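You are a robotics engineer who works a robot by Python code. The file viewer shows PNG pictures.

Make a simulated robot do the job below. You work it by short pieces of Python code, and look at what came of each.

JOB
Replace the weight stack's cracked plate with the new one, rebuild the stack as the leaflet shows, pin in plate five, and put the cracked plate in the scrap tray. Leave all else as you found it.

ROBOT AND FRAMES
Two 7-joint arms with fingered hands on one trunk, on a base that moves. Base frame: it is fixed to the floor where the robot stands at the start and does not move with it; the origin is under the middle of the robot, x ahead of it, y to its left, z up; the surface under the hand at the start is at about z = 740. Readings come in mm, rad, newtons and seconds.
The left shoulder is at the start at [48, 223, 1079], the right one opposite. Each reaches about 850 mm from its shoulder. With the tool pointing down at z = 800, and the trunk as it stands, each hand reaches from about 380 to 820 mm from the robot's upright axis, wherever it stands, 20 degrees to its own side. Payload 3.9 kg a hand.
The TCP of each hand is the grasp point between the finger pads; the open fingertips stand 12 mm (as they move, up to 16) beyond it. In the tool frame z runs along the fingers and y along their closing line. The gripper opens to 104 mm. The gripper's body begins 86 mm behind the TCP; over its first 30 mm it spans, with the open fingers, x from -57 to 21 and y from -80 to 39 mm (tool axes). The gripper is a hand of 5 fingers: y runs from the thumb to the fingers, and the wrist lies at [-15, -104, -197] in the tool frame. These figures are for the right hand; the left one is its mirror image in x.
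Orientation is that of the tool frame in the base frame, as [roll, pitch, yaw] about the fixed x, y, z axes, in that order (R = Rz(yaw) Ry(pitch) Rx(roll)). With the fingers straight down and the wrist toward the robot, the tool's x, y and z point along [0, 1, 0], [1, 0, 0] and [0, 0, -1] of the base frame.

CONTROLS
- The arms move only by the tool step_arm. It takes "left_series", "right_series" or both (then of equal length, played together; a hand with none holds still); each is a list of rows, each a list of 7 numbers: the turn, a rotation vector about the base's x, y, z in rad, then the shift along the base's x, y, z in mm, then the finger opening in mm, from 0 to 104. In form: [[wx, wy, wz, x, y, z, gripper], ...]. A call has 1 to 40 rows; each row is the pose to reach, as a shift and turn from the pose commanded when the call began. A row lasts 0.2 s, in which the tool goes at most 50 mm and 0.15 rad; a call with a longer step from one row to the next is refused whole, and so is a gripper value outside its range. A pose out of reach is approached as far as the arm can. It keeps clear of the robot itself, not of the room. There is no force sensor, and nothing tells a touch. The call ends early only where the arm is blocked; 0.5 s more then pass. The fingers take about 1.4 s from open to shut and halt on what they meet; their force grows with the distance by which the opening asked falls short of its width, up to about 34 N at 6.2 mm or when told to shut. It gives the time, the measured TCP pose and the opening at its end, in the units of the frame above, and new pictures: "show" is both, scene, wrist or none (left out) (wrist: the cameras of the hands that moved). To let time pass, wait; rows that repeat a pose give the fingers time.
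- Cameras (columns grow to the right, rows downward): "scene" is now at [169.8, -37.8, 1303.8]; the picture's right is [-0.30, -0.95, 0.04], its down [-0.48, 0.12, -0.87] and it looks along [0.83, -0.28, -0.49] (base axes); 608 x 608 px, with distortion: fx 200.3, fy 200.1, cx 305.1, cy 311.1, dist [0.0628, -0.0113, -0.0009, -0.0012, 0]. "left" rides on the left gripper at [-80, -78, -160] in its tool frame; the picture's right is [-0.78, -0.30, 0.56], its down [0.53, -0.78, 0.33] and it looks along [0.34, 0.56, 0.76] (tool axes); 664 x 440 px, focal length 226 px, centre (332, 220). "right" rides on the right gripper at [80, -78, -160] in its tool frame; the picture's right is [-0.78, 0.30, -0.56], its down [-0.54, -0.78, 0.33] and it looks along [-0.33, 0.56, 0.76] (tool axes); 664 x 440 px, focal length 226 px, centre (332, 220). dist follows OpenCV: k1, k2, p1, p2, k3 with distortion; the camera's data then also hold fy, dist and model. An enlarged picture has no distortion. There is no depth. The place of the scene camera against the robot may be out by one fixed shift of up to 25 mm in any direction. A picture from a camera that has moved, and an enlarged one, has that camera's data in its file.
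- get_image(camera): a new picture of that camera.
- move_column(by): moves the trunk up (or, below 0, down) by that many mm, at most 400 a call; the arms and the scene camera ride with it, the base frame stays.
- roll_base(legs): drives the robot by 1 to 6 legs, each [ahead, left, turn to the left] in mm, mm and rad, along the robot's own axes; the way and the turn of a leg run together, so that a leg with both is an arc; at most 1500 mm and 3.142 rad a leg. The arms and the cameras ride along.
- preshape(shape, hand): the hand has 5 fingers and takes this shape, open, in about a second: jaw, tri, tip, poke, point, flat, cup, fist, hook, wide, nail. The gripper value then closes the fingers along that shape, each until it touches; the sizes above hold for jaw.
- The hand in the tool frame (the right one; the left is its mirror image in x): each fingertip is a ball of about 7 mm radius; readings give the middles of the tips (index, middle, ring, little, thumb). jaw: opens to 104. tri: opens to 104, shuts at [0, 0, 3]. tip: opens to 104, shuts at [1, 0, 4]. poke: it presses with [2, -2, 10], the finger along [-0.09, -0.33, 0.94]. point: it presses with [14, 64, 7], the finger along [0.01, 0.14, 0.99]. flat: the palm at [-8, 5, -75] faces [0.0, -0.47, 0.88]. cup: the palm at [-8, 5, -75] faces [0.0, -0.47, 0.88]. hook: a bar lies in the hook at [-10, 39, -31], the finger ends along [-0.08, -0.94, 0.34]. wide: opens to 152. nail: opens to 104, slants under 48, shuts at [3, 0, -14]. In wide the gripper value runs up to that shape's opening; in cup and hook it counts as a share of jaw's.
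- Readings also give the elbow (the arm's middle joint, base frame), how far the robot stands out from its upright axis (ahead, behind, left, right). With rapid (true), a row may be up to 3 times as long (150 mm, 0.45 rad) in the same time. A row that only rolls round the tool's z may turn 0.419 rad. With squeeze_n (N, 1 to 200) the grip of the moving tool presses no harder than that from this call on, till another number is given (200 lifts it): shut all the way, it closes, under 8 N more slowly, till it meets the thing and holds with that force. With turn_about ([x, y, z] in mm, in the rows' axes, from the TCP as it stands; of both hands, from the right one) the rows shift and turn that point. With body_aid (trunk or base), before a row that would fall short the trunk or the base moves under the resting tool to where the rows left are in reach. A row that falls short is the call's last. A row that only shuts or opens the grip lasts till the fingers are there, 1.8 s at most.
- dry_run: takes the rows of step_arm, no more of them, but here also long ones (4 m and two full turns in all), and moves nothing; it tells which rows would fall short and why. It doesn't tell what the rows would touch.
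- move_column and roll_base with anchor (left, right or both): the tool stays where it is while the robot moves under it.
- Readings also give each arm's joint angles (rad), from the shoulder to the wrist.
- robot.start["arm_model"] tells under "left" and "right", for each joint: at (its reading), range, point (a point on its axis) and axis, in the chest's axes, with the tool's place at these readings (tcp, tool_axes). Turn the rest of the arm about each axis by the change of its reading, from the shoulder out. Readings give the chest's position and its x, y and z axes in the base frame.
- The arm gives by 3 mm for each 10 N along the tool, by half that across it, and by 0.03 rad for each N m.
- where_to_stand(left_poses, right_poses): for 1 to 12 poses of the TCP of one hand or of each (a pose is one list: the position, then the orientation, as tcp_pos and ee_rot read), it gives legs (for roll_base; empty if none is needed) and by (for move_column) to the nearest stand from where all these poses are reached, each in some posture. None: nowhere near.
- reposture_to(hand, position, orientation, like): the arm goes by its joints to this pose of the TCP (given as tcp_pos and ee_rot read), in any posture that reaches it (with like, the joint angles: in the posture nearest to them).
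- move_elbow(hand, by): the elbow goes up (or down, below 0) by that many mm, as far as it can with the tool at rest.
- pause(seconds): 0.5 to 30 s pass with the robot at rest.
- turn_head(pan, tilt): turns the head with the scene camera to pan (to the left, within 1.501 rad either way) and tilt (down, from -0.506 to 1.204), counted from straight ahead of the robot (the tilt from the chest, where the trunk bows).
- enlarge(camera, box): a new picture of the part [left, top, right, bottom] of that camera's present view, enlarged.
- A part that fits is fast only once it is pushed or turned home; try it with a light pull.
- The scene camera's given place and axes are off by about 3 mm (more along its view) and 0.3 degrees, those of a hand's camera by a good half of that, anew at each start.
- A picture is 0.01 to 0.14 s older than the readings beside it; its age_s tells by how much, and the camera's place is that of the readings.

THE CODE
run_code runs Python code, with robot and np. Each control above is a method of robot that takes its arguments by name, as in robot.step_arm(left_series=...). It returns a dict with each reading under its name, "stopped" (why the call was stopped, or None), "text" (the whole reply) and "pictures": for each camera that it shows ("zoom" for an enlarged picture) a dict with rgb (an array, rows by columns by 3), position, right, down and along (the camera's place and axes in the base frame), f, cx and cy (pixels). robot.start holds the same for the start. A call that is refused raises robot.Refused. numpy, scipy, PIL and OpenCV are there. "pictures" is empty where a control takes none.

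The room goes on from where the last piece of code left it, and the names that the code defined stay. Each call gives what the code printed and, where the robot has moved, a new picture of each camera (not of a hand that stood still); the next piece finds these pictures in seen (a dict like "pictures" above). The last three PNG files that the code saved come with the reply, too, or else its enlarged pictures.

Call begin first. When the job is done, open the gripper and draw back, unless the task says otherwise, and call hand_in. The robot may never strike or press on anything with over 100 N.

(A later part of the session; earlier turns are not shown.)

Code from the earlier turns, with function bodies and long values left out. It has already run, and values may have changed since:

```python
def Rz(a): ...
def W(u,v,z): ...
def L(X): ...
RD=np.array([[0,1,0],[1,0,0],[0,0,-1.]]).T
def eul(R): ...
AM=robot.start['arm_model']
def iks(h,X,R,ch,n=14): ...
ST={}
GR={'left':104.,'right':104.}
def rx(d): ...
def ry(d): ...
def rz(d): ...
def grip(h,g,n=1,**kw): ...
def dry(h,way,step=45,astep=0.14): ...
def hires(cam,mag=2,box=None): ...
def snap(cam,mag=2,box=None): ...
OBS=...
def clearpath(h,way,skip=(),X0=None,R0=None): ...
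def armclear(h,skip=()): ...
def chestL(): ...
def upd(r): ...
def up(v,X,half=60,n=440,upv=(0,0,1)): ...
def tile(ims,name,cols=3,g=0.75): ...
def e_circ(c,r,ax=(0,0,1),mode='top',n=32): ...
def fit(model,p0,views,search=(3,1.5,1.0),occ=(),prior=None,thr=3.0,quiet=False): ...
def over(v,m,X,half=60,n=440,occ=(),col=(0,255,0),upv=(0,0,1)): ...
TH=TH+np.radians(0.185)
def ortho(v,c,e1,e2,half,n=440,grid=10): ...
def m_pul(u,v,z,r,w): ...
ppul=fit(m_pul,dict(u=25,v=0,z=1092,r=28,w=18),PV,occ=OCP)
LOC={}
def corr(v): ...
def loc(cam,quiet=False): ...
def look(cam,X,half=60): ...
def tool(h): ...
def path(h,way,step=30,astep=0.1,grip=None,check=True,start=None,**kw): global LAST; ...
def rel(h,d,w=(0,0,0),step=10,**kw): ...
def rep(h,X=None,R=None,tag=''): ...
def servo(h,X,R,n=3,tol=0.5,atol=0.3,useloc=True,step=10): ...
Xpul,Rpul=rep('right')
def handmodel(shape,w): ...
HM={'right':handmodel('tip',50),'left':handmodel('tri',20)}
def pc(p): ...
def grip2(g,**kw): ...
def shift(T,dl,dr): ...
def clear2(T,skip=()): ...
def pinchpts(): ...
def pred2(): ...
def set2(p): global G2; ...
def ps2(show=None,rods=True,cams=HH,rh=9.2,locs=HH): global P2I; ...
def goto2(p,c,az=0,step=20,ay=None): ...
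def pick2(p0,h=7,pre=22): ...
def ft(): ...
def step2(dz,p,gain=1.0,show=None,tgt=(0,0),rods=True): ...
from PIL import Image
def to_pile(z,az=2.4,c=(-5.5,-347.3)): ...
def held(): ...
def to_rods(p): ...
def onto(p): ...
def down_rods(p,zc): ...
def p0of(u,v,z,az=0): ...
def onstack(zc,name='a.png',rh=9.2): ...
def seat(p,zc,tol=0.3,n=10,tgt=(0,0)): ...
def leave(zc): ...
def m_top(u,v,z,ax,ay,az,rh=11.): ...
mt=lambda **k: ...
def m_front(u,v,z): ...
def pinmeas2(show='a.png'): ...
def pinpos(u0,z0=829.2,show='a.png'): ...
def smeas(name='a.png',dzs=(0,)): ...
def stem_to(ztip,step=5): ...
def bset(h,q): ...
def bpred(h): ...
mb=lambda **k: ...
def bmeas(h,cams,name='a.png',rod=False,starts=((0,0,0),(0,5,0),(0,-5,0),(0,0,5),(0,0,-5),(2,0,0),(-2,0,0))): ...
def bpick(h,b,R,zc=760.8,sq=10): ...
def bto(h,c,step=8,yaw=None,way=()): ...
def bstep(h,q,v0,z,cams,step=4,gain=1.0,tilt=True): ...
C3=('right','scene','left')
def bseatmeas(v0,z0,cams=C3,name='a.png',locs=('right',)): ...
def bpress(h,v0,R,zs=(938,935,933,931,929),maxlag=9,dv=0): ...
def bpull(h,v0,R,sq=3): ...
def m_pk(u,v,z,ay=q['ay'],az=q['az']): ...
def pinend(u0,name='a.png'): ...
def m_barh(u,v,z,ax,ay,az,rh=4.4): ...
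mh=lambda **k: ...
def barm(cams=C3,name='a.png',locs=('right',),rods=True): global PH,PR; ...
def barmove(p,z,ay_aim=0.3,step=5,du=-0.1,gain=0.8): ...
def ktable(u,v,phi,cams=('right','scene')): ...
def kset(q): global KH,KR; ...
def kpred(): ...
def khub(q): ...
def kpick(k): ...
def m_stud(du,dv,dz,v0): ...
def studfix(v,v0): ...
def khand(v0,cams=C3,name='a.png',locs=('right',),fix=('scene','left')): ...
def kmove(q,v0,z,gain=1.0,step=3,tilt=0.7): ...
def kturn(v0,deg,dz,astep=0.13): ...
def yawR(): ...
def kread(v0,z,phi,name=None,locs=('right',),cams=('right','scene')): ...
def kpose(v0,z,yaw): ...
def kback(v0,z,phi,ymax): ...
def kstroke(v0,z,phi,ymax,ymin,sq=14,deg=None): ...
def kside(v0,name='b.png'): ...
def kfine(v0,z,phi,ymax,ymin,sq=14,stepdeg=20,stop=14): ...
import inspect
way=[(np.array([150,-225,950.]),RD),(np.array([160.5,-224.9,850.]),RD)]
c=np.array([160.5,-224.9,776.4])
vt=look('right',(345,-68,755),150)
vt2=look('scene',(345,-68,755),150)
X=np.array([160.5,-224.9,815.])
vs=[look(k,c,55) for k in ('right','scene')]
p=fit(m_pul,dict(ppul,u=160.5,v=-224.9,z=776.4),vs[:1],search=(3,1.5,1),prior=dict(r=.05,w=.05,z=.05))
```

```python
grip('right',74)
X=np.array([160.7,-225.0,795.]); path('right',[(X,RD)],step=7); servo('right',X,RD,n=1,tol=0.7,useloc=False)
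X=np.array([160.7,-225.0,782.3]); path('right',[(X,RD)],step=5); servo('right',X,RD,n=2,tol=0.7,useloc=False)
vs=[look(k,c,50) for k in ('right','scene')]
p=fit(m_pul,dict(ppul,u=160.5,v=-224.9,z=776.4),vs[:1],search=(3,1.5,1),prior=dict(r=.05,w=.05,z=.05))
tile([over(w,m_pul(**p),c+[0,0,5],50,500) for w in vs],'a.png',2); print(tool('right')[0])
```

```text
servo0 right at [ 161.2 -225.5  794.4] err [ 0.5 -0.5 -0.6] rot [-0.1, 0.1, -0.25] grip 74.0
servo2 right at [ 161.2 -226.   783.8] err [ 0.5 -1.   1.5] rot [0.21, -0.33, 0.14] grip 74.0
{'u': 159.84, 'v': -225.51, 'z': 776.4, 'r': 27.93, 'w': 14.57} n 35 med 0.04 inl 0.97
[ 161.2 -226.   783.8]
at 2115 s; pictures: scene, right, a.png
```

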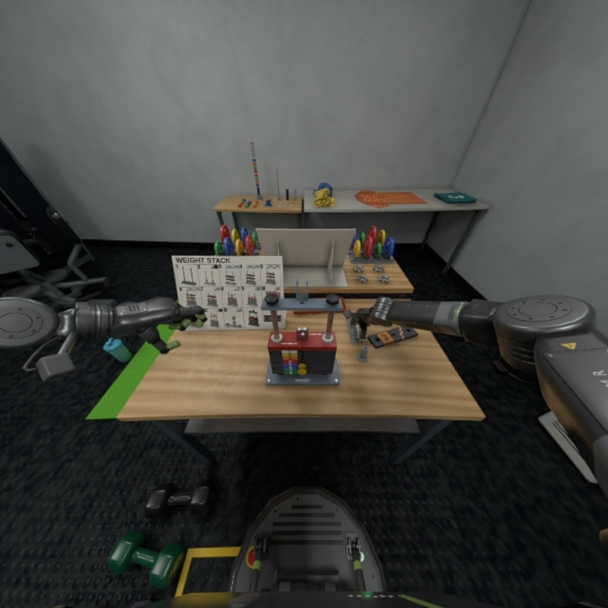

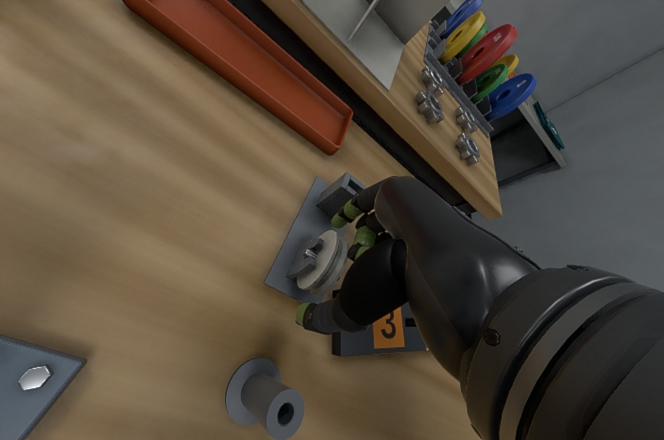

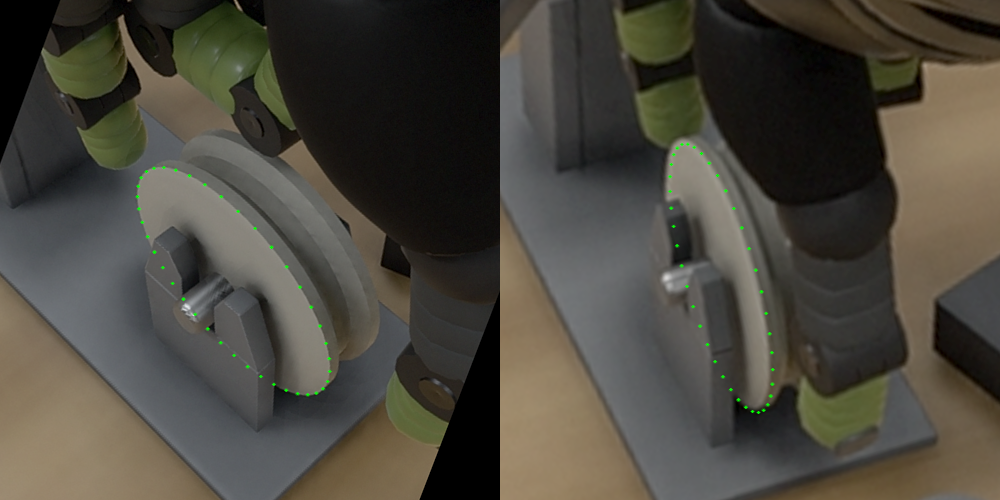

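```python
rel('right',(-0.7,0.5,-1.6)); print(tool('right')[0])
print(grip('right',0,squeeze_n=10)); x0,r0=tool('right')
rel('right',(0,0,30),step=5); print(ST['right_grip_width'])
def m_pul2(u,v,z,az,ax):
    R=rz(az)@rx(ax); c=np.array([u,v,z]); n=R@[0,1,0]
    return [e_circ(tuple(c+n*7.28),27.9,tuple(n),'hole',48),e_circ(tuple(c-n*7.28),27.9,tuple(-n),'hole',48)]
x,r=tool('right'); c=x+[0,0,-6]; vs=[look(k,c,50) for k in ('right','scene')]
p=fit(m_pul2,dict(u=c[0],v=c[1],z=c[2],az=0,ax=0),vs,search=(3,1.5,1,.7)); print(x)
tile([over(w,m_pul2(**p),c,50,500) for w in vs],'a.png',2)
```

```text
[ 159.4 -224.9  780.5]
49.8
49.8
{'u': 159.53, 'v': -223.83, 'z': 806.38, 'az': 0.56, 'ax': 0.3} n 93 med 0.10 inl 0.94
[ 159.8 -224.1  811.2]
at 2118 s; pictures: scene, right, a.png
```

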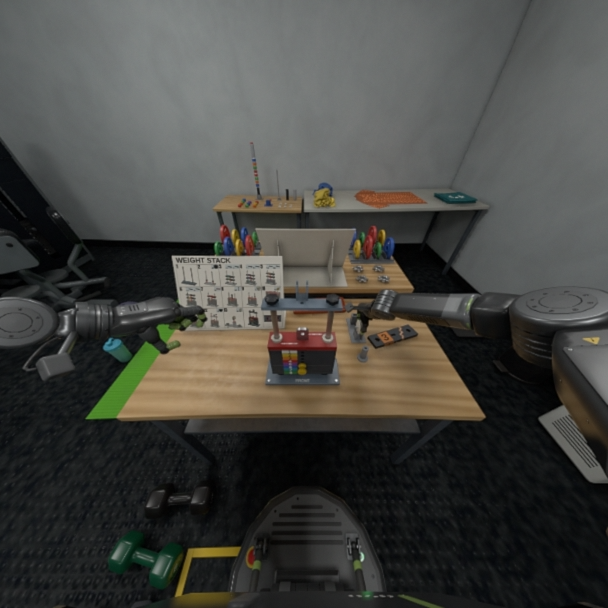

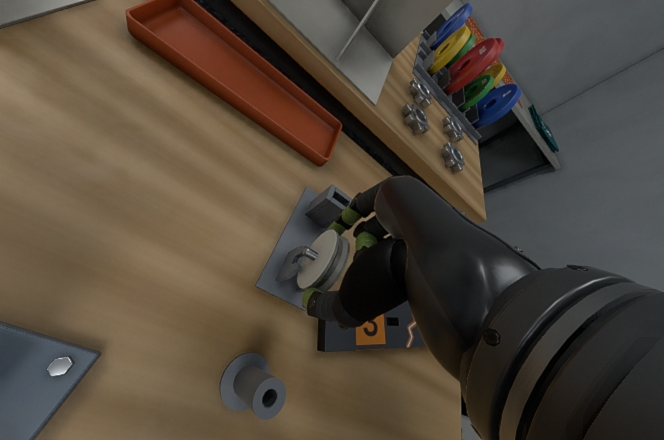

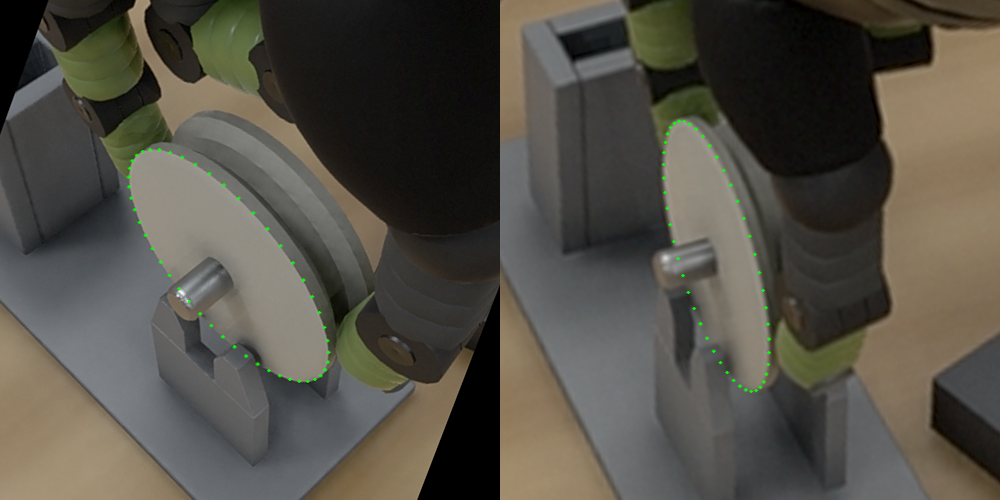

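```python
PUH=r.T@(np.array([p['u'],p['v'],p['z']])-x); HM['right']=handmodel('tip',50)
way=[(np.array([160,-225,900.]),RD),(np.array([110,-215,1150.]),RD),(np.array([25,-60,1155.]),RD),(np.array([25,0,1150.]),RD),(np.array([25,0,1140.]),RD)]
print(clearpath('right',way,skip=('holder',))); dry('right',way+[(np.array([25,0,1096.]),RD)])
print(path('right',way,step=22)); print(ST['right_grip_width'],armclear('right'))
def pulhand(name='a.png'):
    global PUH
    loc('right',True); loc('left',True); x,r=tool('right'); c=x+r@PUH; vs=[look(k,c-[0,0,12],55) for k in C3]
    p=fit(m_pul2,dict(u=c[0],v=c[1],z=c[2],az=0,ax=0),vs,search=(2,1.2,.7)); PUH=r.T@(np.array([p['u'],p['v'],p['z']])-x); print('tcp',x,'in hand',PUH,ST['right_grip_width'])
    tile([over(w,m_pul2(**p),c-[0,0,12],50,420) for w in vs],name,3); return p
p=pulhand()
```

```text
(28, 'fork', (0, -32, 4))
every row is in reach
right fingertips at the last pose, as now bent (base frame): [[591.0, -219.0, 1093.0], [556.0, -214.0, 1156.0], [547.0, -228.0, 1162.0], [542.0, -239.0, 1167.0], [531.0, -194.0, 1094.0]]
True
49.6 (195, 'fork')
{'u': 23.88, 'v': -0.11, 'z': 1134.36, 'az': 0.33, 'ax': 0.07} n 95 med 0.06 inl 0.98
tcp [  24.4   -1.  1140.4] in hand [ 0.9 -0.5  6.1] 49.6
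at 2125 s; pictures: scene, right, a.png
```

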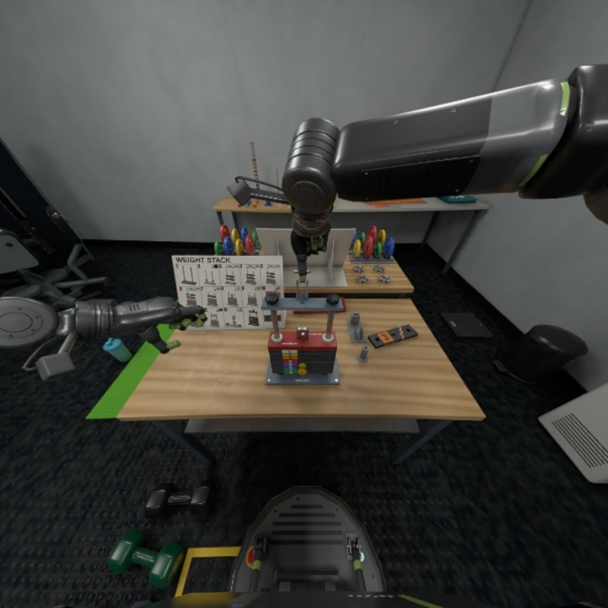

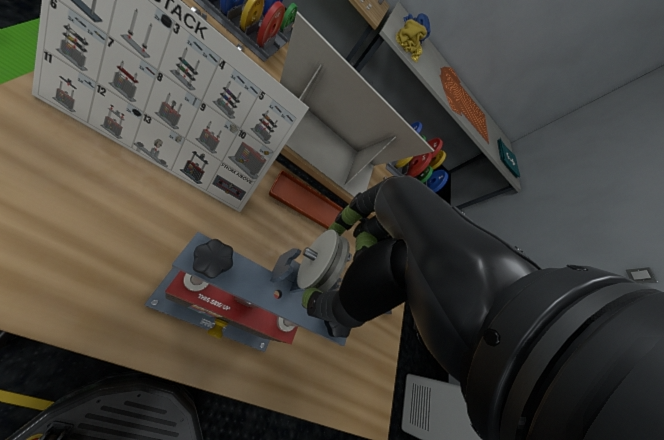

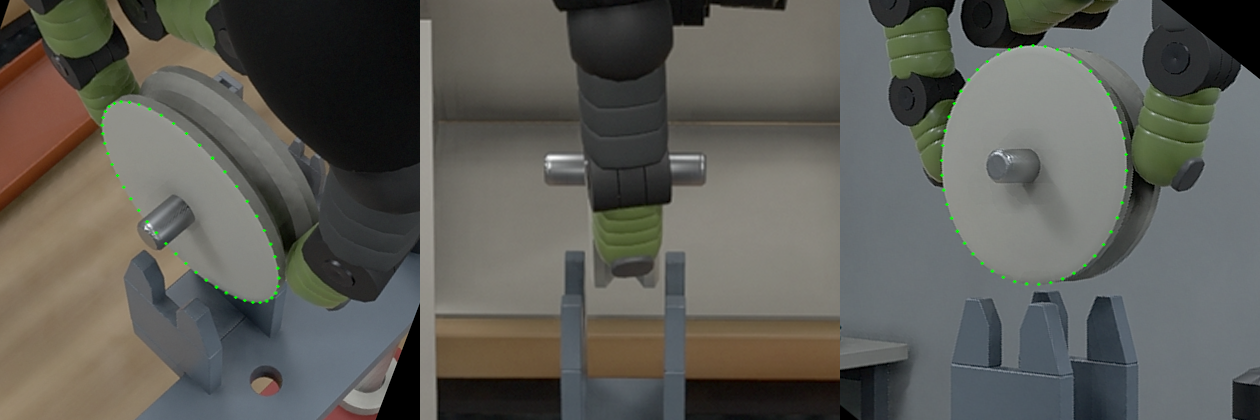

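```python
rel('right',(24.9-p['u'],0-p['v'],1120-p['z']),step=5); p=pulhand('b.png')
rel('right',((24.9-p['u'])*.7,(0-p['v'])*.7,1107-p['z']),step=4); p=pulhand()
```

```text
{'u': 25.68, 'v': -0.42, 'z': 1119.73, 'az': 0.35, 'ax': 0.08} n 90 med 0.06 inl 0.99
tcp [  26.    -1.2 1126. ] in hand [ 0.8 -0.3  6.3] 49.6
{'u': 25.35, 'v': -0.85, 'z': 1106.52, 'az': 0.39, 'ax': 0.09} n 85 med 0.06 inl 0.96
tcp [  25.6   -1.6 1113. ] in hand [ 0.7 -0.2  6.5] 49.6
at 2127 s; pictures: scene, right, b.png, a.png
```

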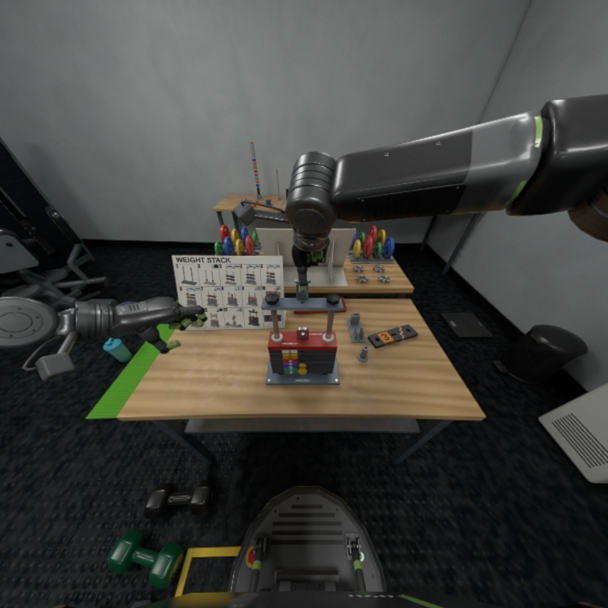

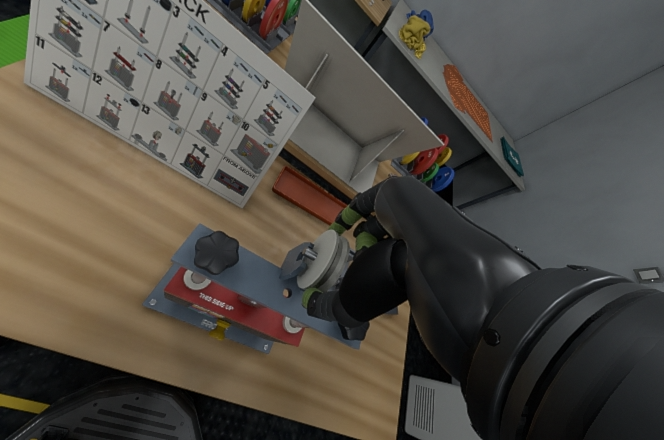

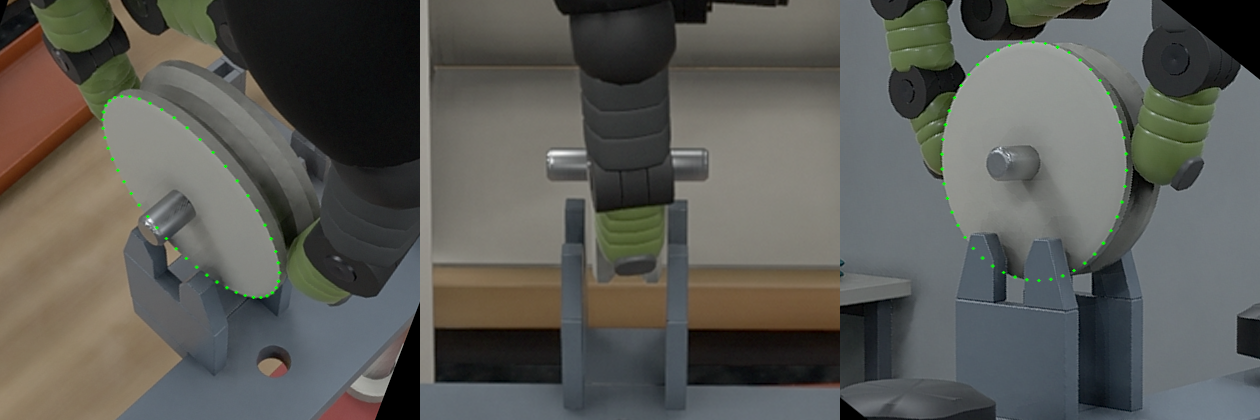

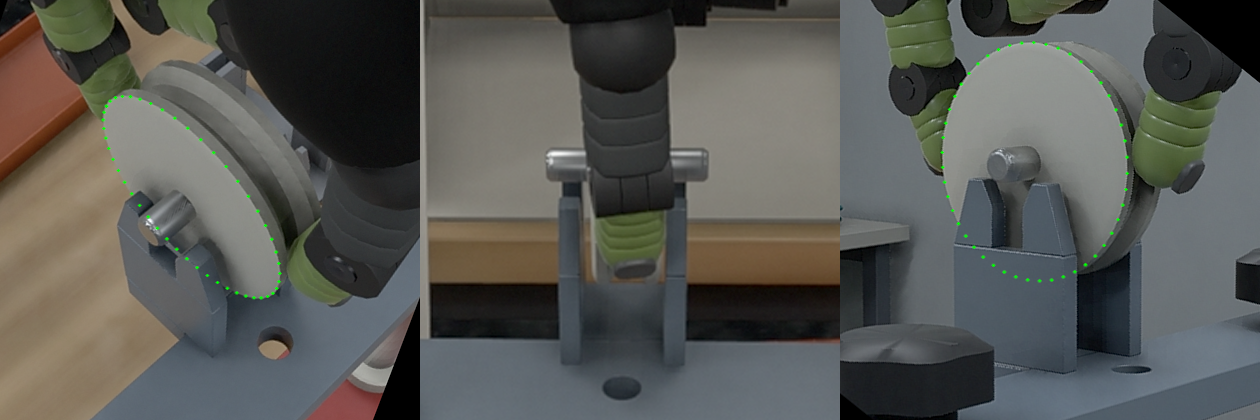

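```python
rel('right',((24.9-p['u'])*.7,(0-p['v'])*.8,1098-p['z']),step=3); p=pulhand('b.png')
rel('right',((24.9-p['u'])*.6,(0-p['v'])*.7,1090.9-p['z']),step=2); p=pulhand()
```

```text
{'u': 25.23, 'v': 0.73, 'z': 1098.54, 'az': 0.35, 'ax': 0.1} n 79 med 0.07 inl 0.97
tcp [  25.5   -0.1 1104.8] in hand [ 0.8 -0.2  6.2] 49.6
{'u': 24.63, 'v': 0.55, 'z': 1090.66, 'az': -0.39, 'ax': 0.63} n 78 med 0.08 inl 0.97
tcp [  24.7   -0.7 1097.2] in hand [ 1.2 -0.   6.5] 49.3
at 2129 s; pictures: scene, right, b.png, a.png
```

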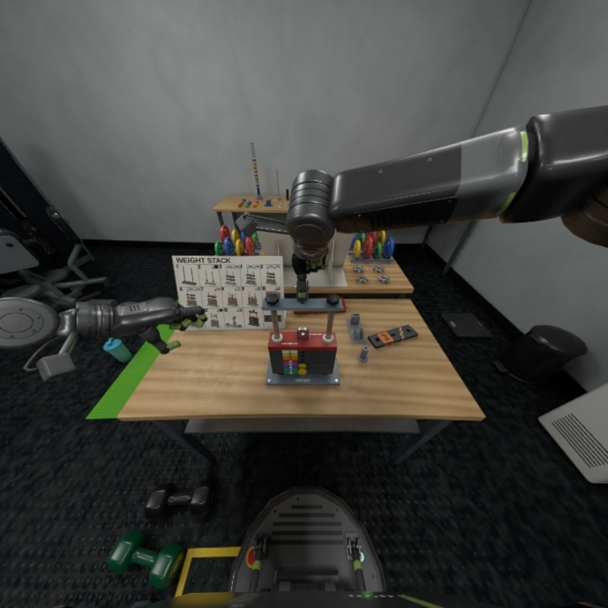

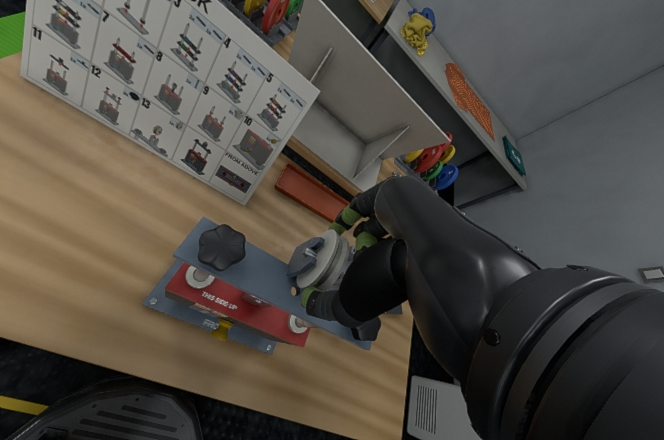

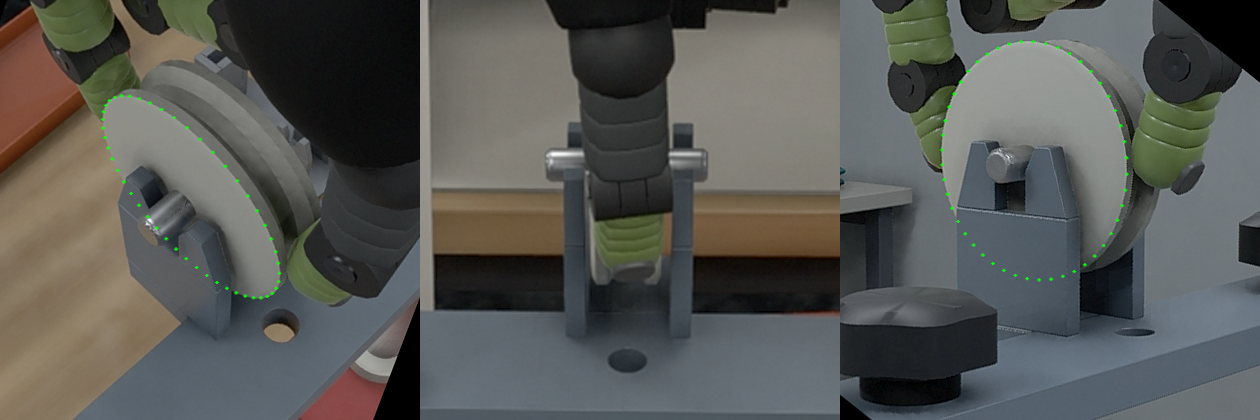

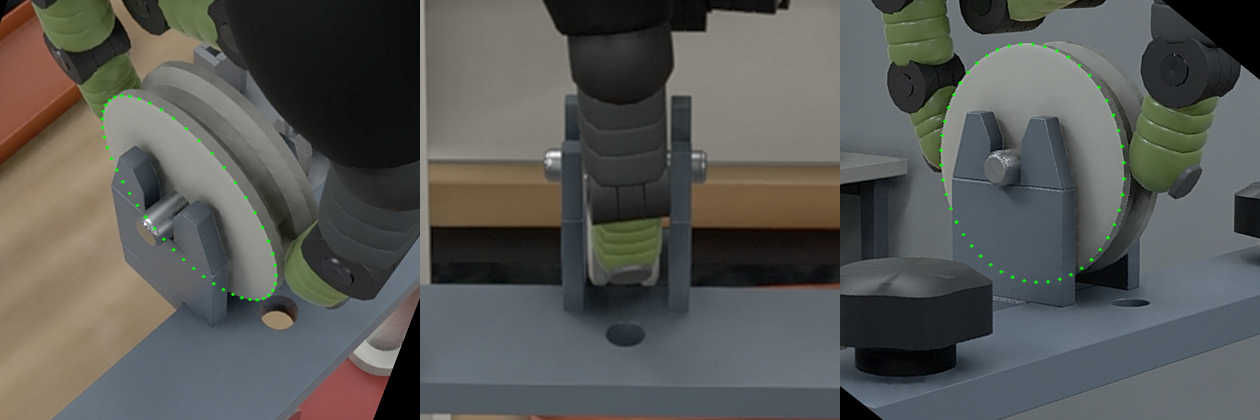

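```python
rel('right',(0,-0.4,-1.5),step=2); p=pulhand('b.png')
grip('right',74); rel('right',(0,0,55),step=8); HM['right']=handmodel('tip',74)
loc('right',True); loc('left',True); c=np.array([25,0,1091.]); vs=[look(k,c,50) for k in C3]
p=fit(m_pul2,dict(u=25,v=0,z=1091,az=0,ax=0),vs,search=(2,1.2,.7))
tile([up(w,c,42,420) for w in vs],'a.png',3)
OBS['pulley']=((-4,54),(-20,20),(1060,1120))
```

```text
{'u': 24.64, 'v': 0.27, 'z': 1090.61, 'az': -0.54, 'ax': 0.35} n 77 med 0.05 inl 0.95
tcp [  24.8   -1.1 1096.9] in hand [ 1.3 -0.2  6.3] 49.3
{'u': 24.83, 'v': -0.55, 'z': 1090.72, 'az': -0.48, 'ax': 0.14} n 70 med 0.04 inl 0.96
at 2133 s; pictures: scene, right, b.png, a.png
```

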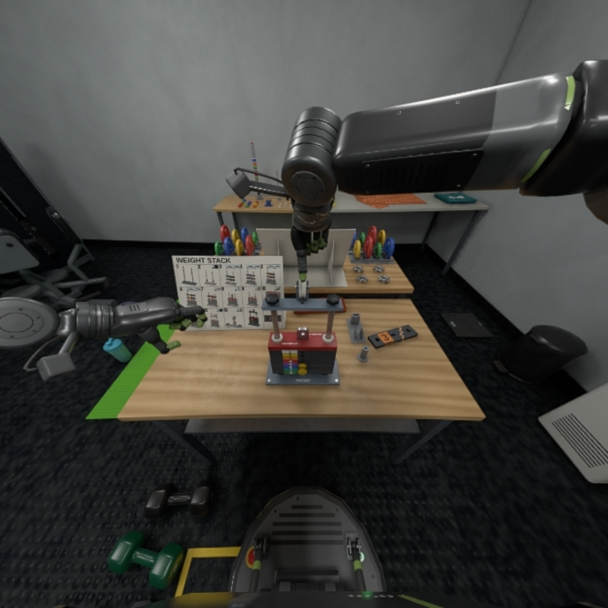

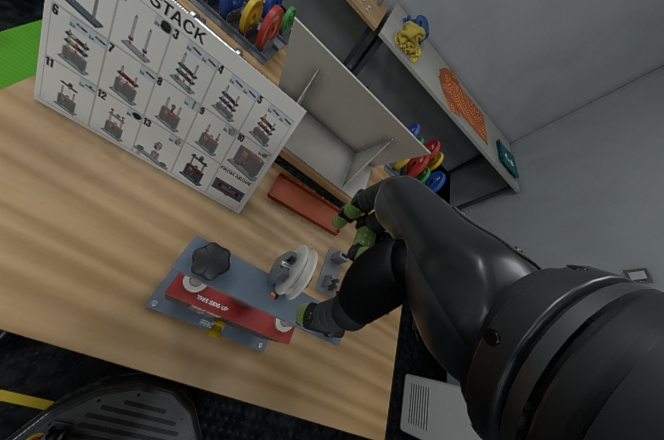

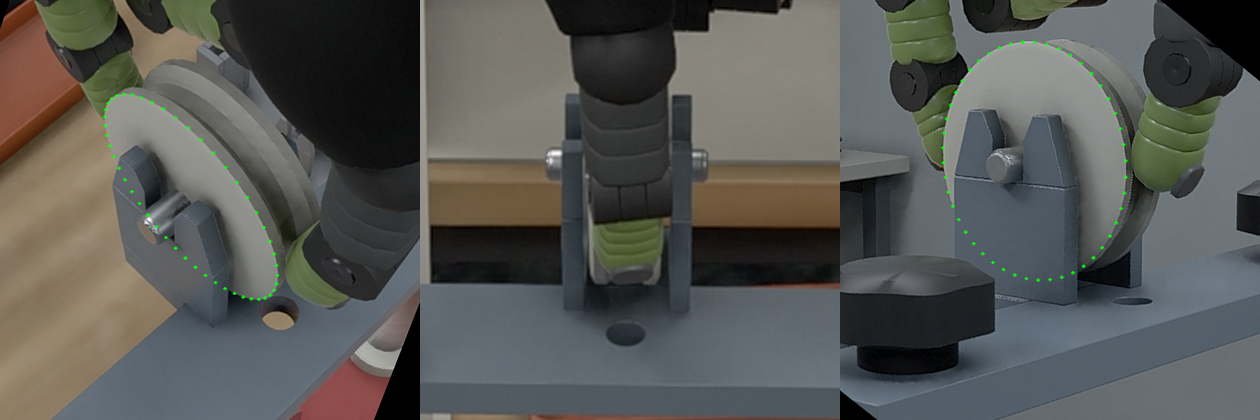

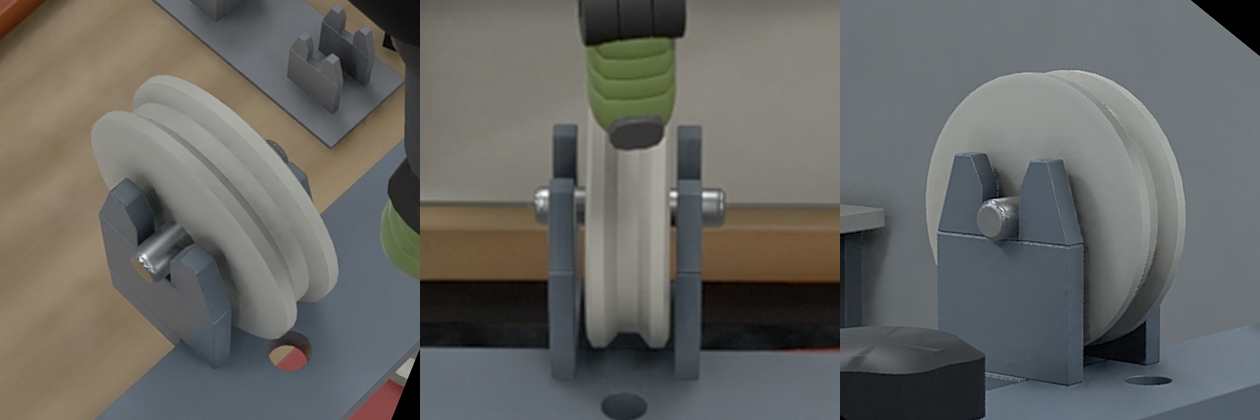

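```python
way=[(np.array([25,-100,1165.]),RD),(np.array([80,-260,1100.]),rz(10)@RD)]
print(clearpath('right',way)); print(path('right',way,step=30))
print(chestL()); print({k:v for k,v in ST.items() if k not in('pictures','text','arm_model')})
print(AM['right'])
def pose6(X,R): return list(map(float,W(*X)))+list(map(float,eul(Rz(TH)@R)))
Pt=pose6((350.4,-74,765),rz(4)@RD); Pt2=pose6((350.4,-74,800),rz(4)@RD); Pp=pose6((162,-367.2,752.5),rz(19.9)@RD)
r=robot.where_to_stand(right_poses=[Pt,Pt2,Pp]); print(r['text'])
```

```text
(23, 'pulley', (0, -44, 4))
True
(array([-508.2,  -18.1, 1184.6]), array([[ 1., -0.,  0.],
       [ 0.,  1.,  0.],
       [-0., -0.,  1.]]))
{'stopped': None, 'clock': 2136.2, 'left_tcp_pos': [563.7, 66.2, 1019.8], 'left_ee_rot': [2.755, 0.002, 0.316], 'left_grip_width': 48.2, 'left_shape': 'nail', 'left_fingertips': [[-0.9, 30.6, -13.9], [9.5, -4.1, -46.5], [24.9, -7.0, -55.3], [36.4, -7.8, -60.6], [-0.8, -32.3, -14.3]], 'left_joint angles': [0.953, 1.546, -0.974, 2.094, 2.051, -0.586, -0.616], 'left_elbow': [328.8, 463.3, 1178.2], 'right_tcp_pos': [515.0, -466.8, 1099.5], 'right_ee_rot': [3.138, 0.004, 1.353], 'right_grip_width': 75.8, 'right_shape': 'tip', 'right_fingertips': [[-0.1, 44.3, 3.6], [-8.8, -3.6, -47.5], [-25.1, -7.2, -54.7], [-36.9, -7.5, -61.7], [0.5, -45.5, 2.8]], 'right_joint angles': [2.135, 0.843, -1.979, 1.62, 1.538, -1.014, 0.644], 'right_elbow': [114.8, -532.5, 1294.0], 'trunk travel left (down, up)': [-300.0, 91.0], 'robot x, y, heading': [82.1, -27.3, -0.387], 'stands out': [624.0, 368.0, 617.0, 531.0], 'chest position': [61.0, -20.4, 1184.6], 'chest axes': [[0.9255, -0.3774, -0.0329], [0.3776, 0.926, -0.0006], [0.0307, -0.0119, 0.9995]], 'head pan, tilt': [0.002, 0.702], "left joints allow a turn about the tool's z of": [2.618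, -2.269], "right joints allow a turn about the tool's z of": [0.0, -2.618], 'right hand out of reach, approached as far as the arm can': 'row 2 (row 2: joint 2, 5 at its end (1 is at the shoulder); short by 9.0 mm and 0.017 rad)'}
{'at': [0.50615, 1.93592, 0.47072, 1.94377, 1.96245, -1.60361, 0.5133], 'range': [[-1.15192, 2.96706], [-0.40143, 2.56563], [-2.56563, 2.56563], [0.03491, 2.51327], [-2.86234, 2.86234], [-2.00713, 2.00713], [-3.00197, 3.00197]], 'point': [[39.1, -151.6, 0.8], [39.1, -221.1, 0.9], [22.0, -312.8, 31.8], [-6.3, -523.6, 119.8], [52.5, -492.2, 192.8], [175.3, -391.0, 323.0], [213.9, -391.1, 283.8]], 'axis': [[-0.0002, -1.0, 0.0018], [-0.8743, -0.0007, -0.4855], [-0.1736, -0.9335, 0.3138], [-0.8006, 0.3193, 0.507], [0.5973, 0.4922, 0.6332], [0.3494, -0.8704, 0.3469], [0.7019, -0.0021, -0.7122]], 'slides': [False, False, False, False, False, False, False], 'tcp': [304.8, -376.5, 141.2], 'tool_axes': [[0.0003, 1.0, -0.0026], [0.9913, 0.0, 0.1319], [0.1319, -0.0026, -0.9913]]}
legs: [[150.0, 75.0, 0.0]]
by: -200.0
at 2136 s; pictures: scene, right
```

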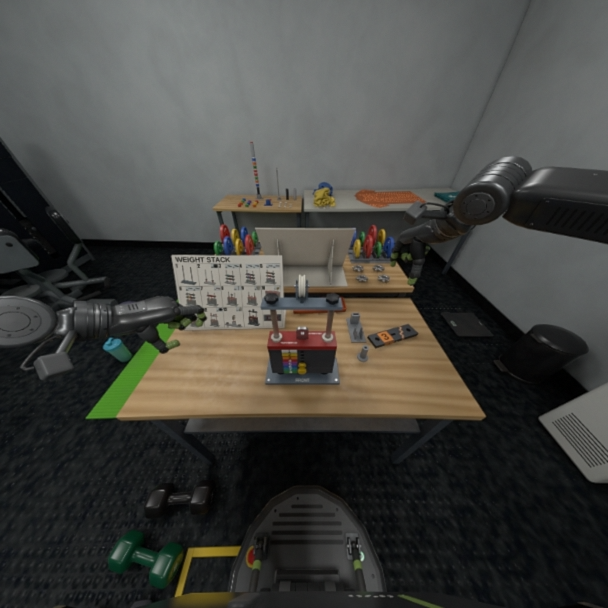

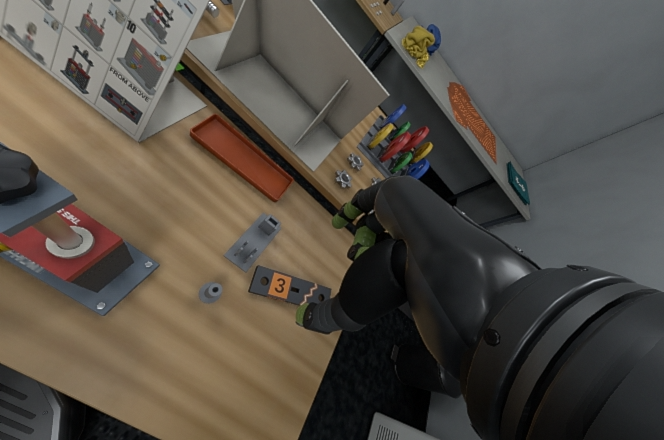

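```python
print(robot.start['chest position'],robot.start['chest axes'],robot.start['trunk travel left (down, up)'],robot.start['stands out'])
vs=snap('scene',2); corr(vs); vl=snap('left',2); corr(vl)
Image.fromarray(vs['rgb']).save('a.png'); Image.fromarray(vl['rgb']).save('b.png'); print(vs['C'],vl['C'])
```

```text
[8.7, -0.9, 1082.3] [[0.9912, 0.0002, -0.132], [0.0, 1.0, 0.0018], [0.132, -0.0018, 0.9912]] [-200.0, 191.0] [580.0, 415.0, 329.0, 604.0]
[-384.3   -6.2 1379.6] [-221.1  302.6 1140. ]
at 2136 s; pictures: a.png, b.png
```

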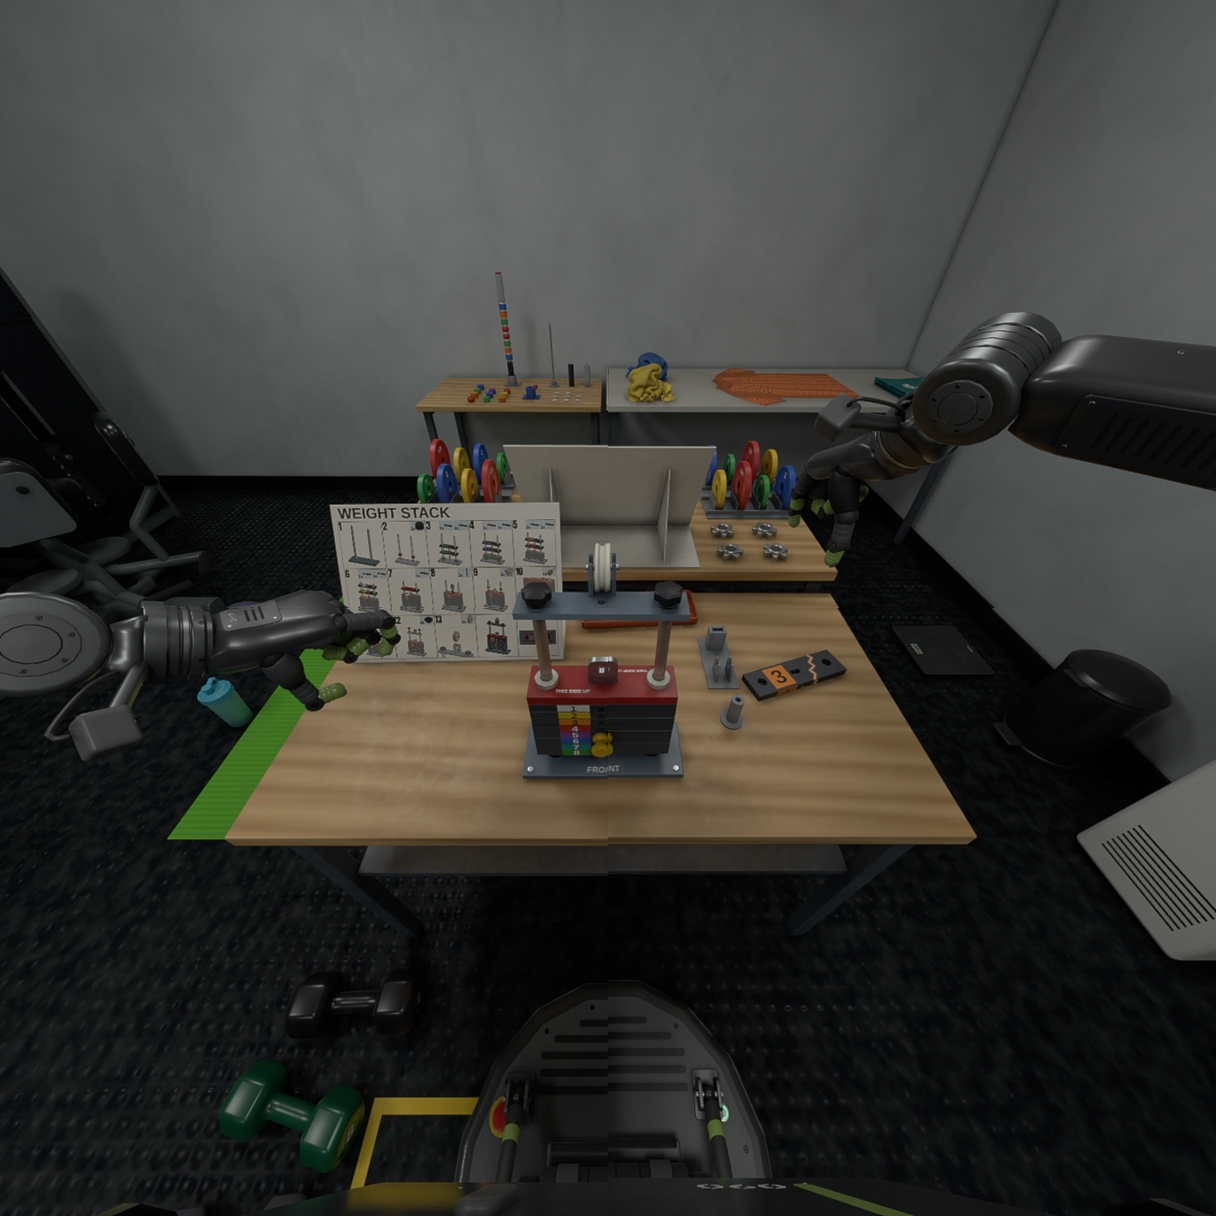

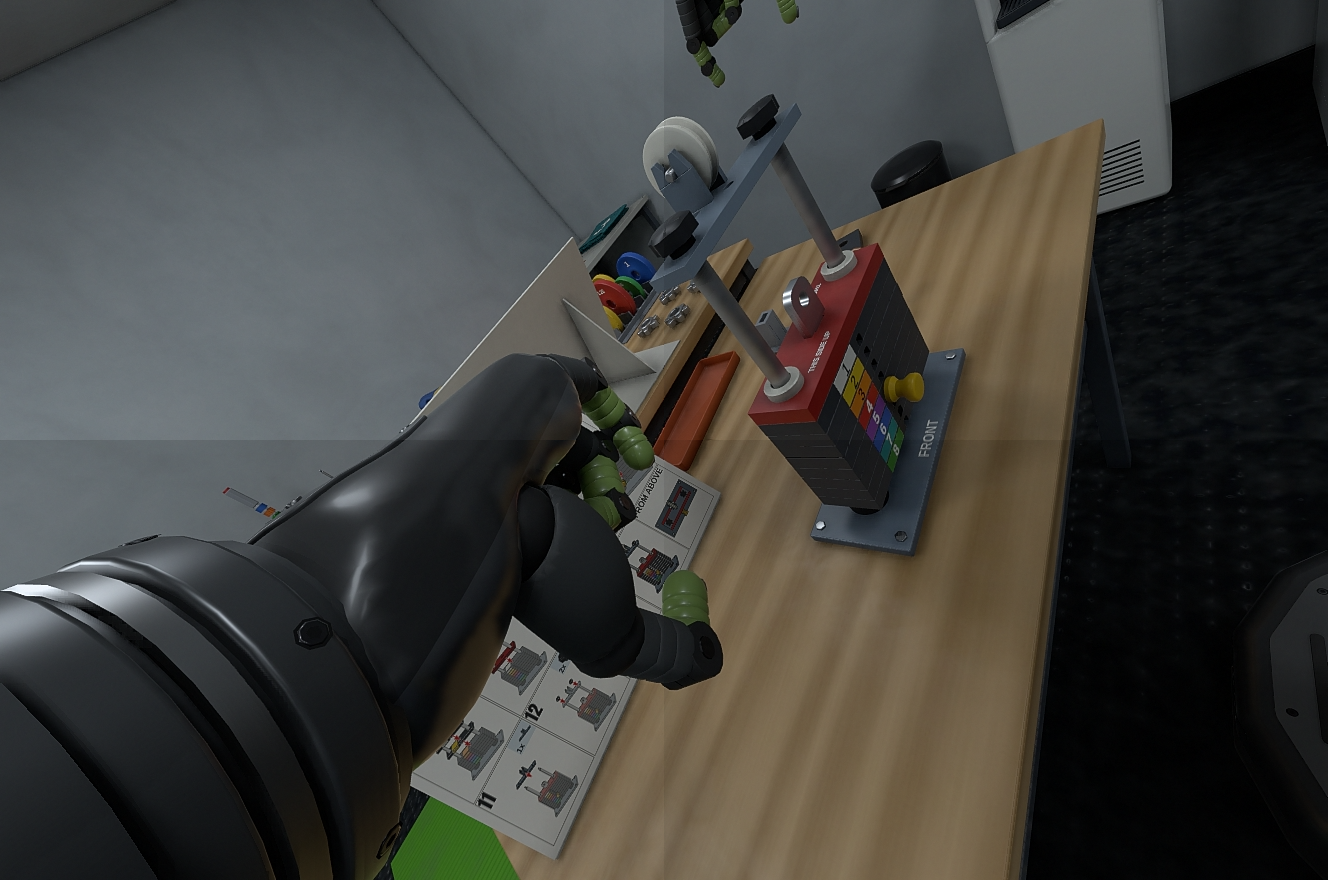

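```python
T,nx,ny=hires('scene',2,None); vs['f']=T[0]['f']; print(vs['f'],vs['cx'],vs['cy'])
def hit(v,px,z):
    d=v['R']@np.array([(px[0]-v['cx'])/v['f'],(px[1]-v['cy'])/v['f'],1]); return v['C']+d*(z-v['C'][2])/d[2]
print('table corners',hit(vs,(227,838),740),hit(vs,(975,837),740))
print('feet',hit(vs,(412,937),0),hit(vs,(795,935),0))
for z in (150,200,250,300): print(z,'shelf',hit(vs,(360,872),z),hit(vs,(845,870),z))
for z in (100,200,250,300): print(z,'nose',hit(vs,(610,981),z),'sides',hit(vs,(456,1180),z),hit(vs,(772,1180),z),hit(vs,(690,1012),z),hit(vs,(745,1095),z),'| left cam',hit(vl,(1236,700),z))
print('dumbbells',hit(vs,(420,1000),30),hit(vs,(365,1110),30),'white box',hit(vs,(1175,958),0),hit(vs,(1080,835),0),'bin',hit(vs,(1040,765),0))
Image.fromarray(ortho(vs,(-400,-100,200),(0,-1,0),(1,0,0),700,n=900,grid=100)).save('a.png')
```

```text
430.4 608.1 620.8
table corners [-139.2  531.5  740. ] [-137.1 -532.2  740. ]
feet [-104.3  505.2    0. ] [ -99.9 -505.7    0. ]
150 shelf [  3.2 630.1 150. ] [   8.5 -626.5  150. ]
200 shelf [-12.5 604.3 200. ] [  -7.4 -601.2  200. ]
250 shelf [-28.3 578.4 250. ] [ -23.4 -576.   250. ]
300 shelf [-44.  552.5 300. ] [ -39.4 -550.8  300. ]
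100 nose [-207.9  -15.   100. ] sides [-487.9  266.   100. ] [-488.4 -308.9  100. ] [-261.  -191.7  100. ] [-384.4 -284.3  100. ] | left cam [-231.5  -26.2  100. ]
200 nose [-221.7  -14.3  200. ] sides [-479.8  244.8  200. ] [-480.3 -285.2  200. ] [-270.6 -177.2  200. ] [-384.4 -262.6  200. ] | left cam [-230.5    5.4  200. ]
250 nose [-228.5  -14.   250. ] sides [-475.7  234.1  250. ] [-476.2 -273.4  250. ] [-275.4 -170.   250. ] [-384.4 -251.7  250. ] | left cam [-230.    21.2  250. ]
300 nose [-235.4  -13.6  300. ] sides [-471.7  223.5  300. ] [-472.1 -261.6  300. ] [-280.2 -162.7  300. ] [-384.4 -240.8  300. ] | left cam [-229.5   37.   300. ]
dumbbells [-232.9  434.    30. ] [-404.8  492.2   30. ] white box [ -148.5 -1467.3     0. ] [  155.1 -1470.      0. ] bin [  390.4 -1521.5     0. ]
at 2136 s; pictures: a.png
```

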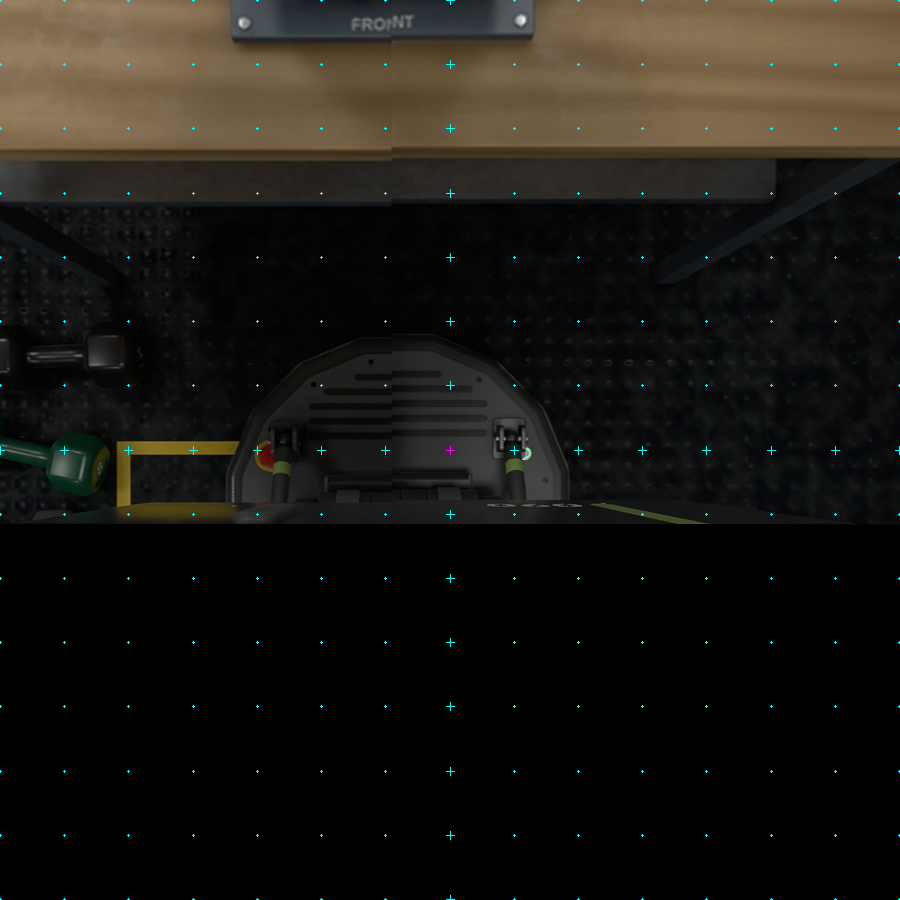

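```python
def chest_at(ub,vb,hd,z):
    t=(1184.6-z)/102.3; off=-22+30.7*t; bow=0.033+0.099*t
    return np.array([ub,vb,0])+rz(hd)@np.array([off,0,z]),rz(hd)@ry(np.degrees(bow))
OB2={'tower':((-29,54),(-100,100),(740,1120)),'leaflet':OBS['leaflet'],'holder':OBS['holder']}
def armcl(P):
    S,E,Wr=P[1],P[3],P[5]; pts=np.vstack([S+(E-S)*np.linspace(0,1,10)[:,None],E+(Wr-E)*np.linspace(0,1,10)[:,None]])
    return min(round(np.linalg.norm(np.maximum(np.maximum(np.array(b)[:,0]-pts,pts-np.array(b)[:,1]),0),axis=1).min()-60) for b in OB2.values())
XT=np.array([350.4,-74,765.]); RT=rz(4)@RD; XP=np.array([162,-367.2,752.5]); RP=rz(19.9)@RD
for (ub,vb,hd,z) in [(-400,-200,0,1030),(-400,-150,30,1030),(-400,-200,40,1030),(-400,-250,45,1030),(-400,-300,50,1030),(-400,-200,55,1030),(-400,-200,40,1082),(-400,-200,55,1082),(-400,-120,45,1082),(-400,-120,60,1082)]:
    ch=chest_at(ub,vb,hd,z); out=[]
    for X,R in((XT,RT),(XP,RP)):
        s=iks('right',X,R,ch,n=5)
        out.append([(round(m,2),armcl(np.array(P)),np.round(P[3]).tolist(),round(q[3],2)) for q,m,P in s[:1]])
    print((ub,vb,hd,z),out)
```

```text
(-400, -200, 0, 1030) [[], [(0.1, 166, [-89.0, -614.0, 1118.0], np.float64(1.85))]]
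(-400, -150, 30, 1030) [[(0.4, 0, [-7.0, -184.0, 823.0], np.float64(1.27))], [(0.32, -20, [42.0, -140.0, 1070.0], np.float64(2.17))]]
(-400, -200, 40, 1030) [[(0.34, -22, [-17.0, -153.0, 825.0], np.float64(1.35))], [(0.24, -22, [54.0, -138.0, 1067.0], np.float64(2.28))]]
(-400, -250, 45, 1030) [[(0.8, 96, [129.0, -371.0, 1009.0], np.float64(1.32))], [(0.17, -22, [38.0, -138.0, 1065.0], np.float64(2.34))]]
(-400, -300, 50, 1030) [[(0.12, 96, [122.0, -333.0, 1105.0], np.float64(1.26))], [(0.13, -19, [16.0, -141.0, 1064.0], np.float64(2.39))]]
(-400, -200, 55, 1030) [[(0.44, 96, [125.0, -316.0, 1131.0], np.float64(1.59))], [(0.23, 13, [114.0, -154.0, 1094.0], np.float64(2.29))]]
(-400, -200, 40, 1082) [[(0.08, -60, [-35.0, -69.0, 1070.0], np.float64(1.22))], [(0.33, -28, [32.0, -132.0, 1046.0], np.float64(2.18))]]
(-400, -200, 55, 1082) [[(0.26, -60, [-27.0, -5.0, 1055.0], np.float64(1.48))], [(0.3, 166, [64.0, -398.0, 1252.0], np.float64(2.22))]]
(-400, -120, 45, 1082) [[(0.2, -60, [-13.0, 20.0, 1066.0], np.float64(1.47))], [(0.43, -1, [104.0, -147.0, 1082.0], np.float64(2.09))]]
(-400, -120, 60, 1082) [[(0.52, 59, [118.0, -252.0, 1188.0], np.float64(1.65))], [(0.47, 27, [139.0, -186.0, 1134.0], np.float64(2.04))]]
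at 2136 s; pictures: none, as the robot has not moved
```

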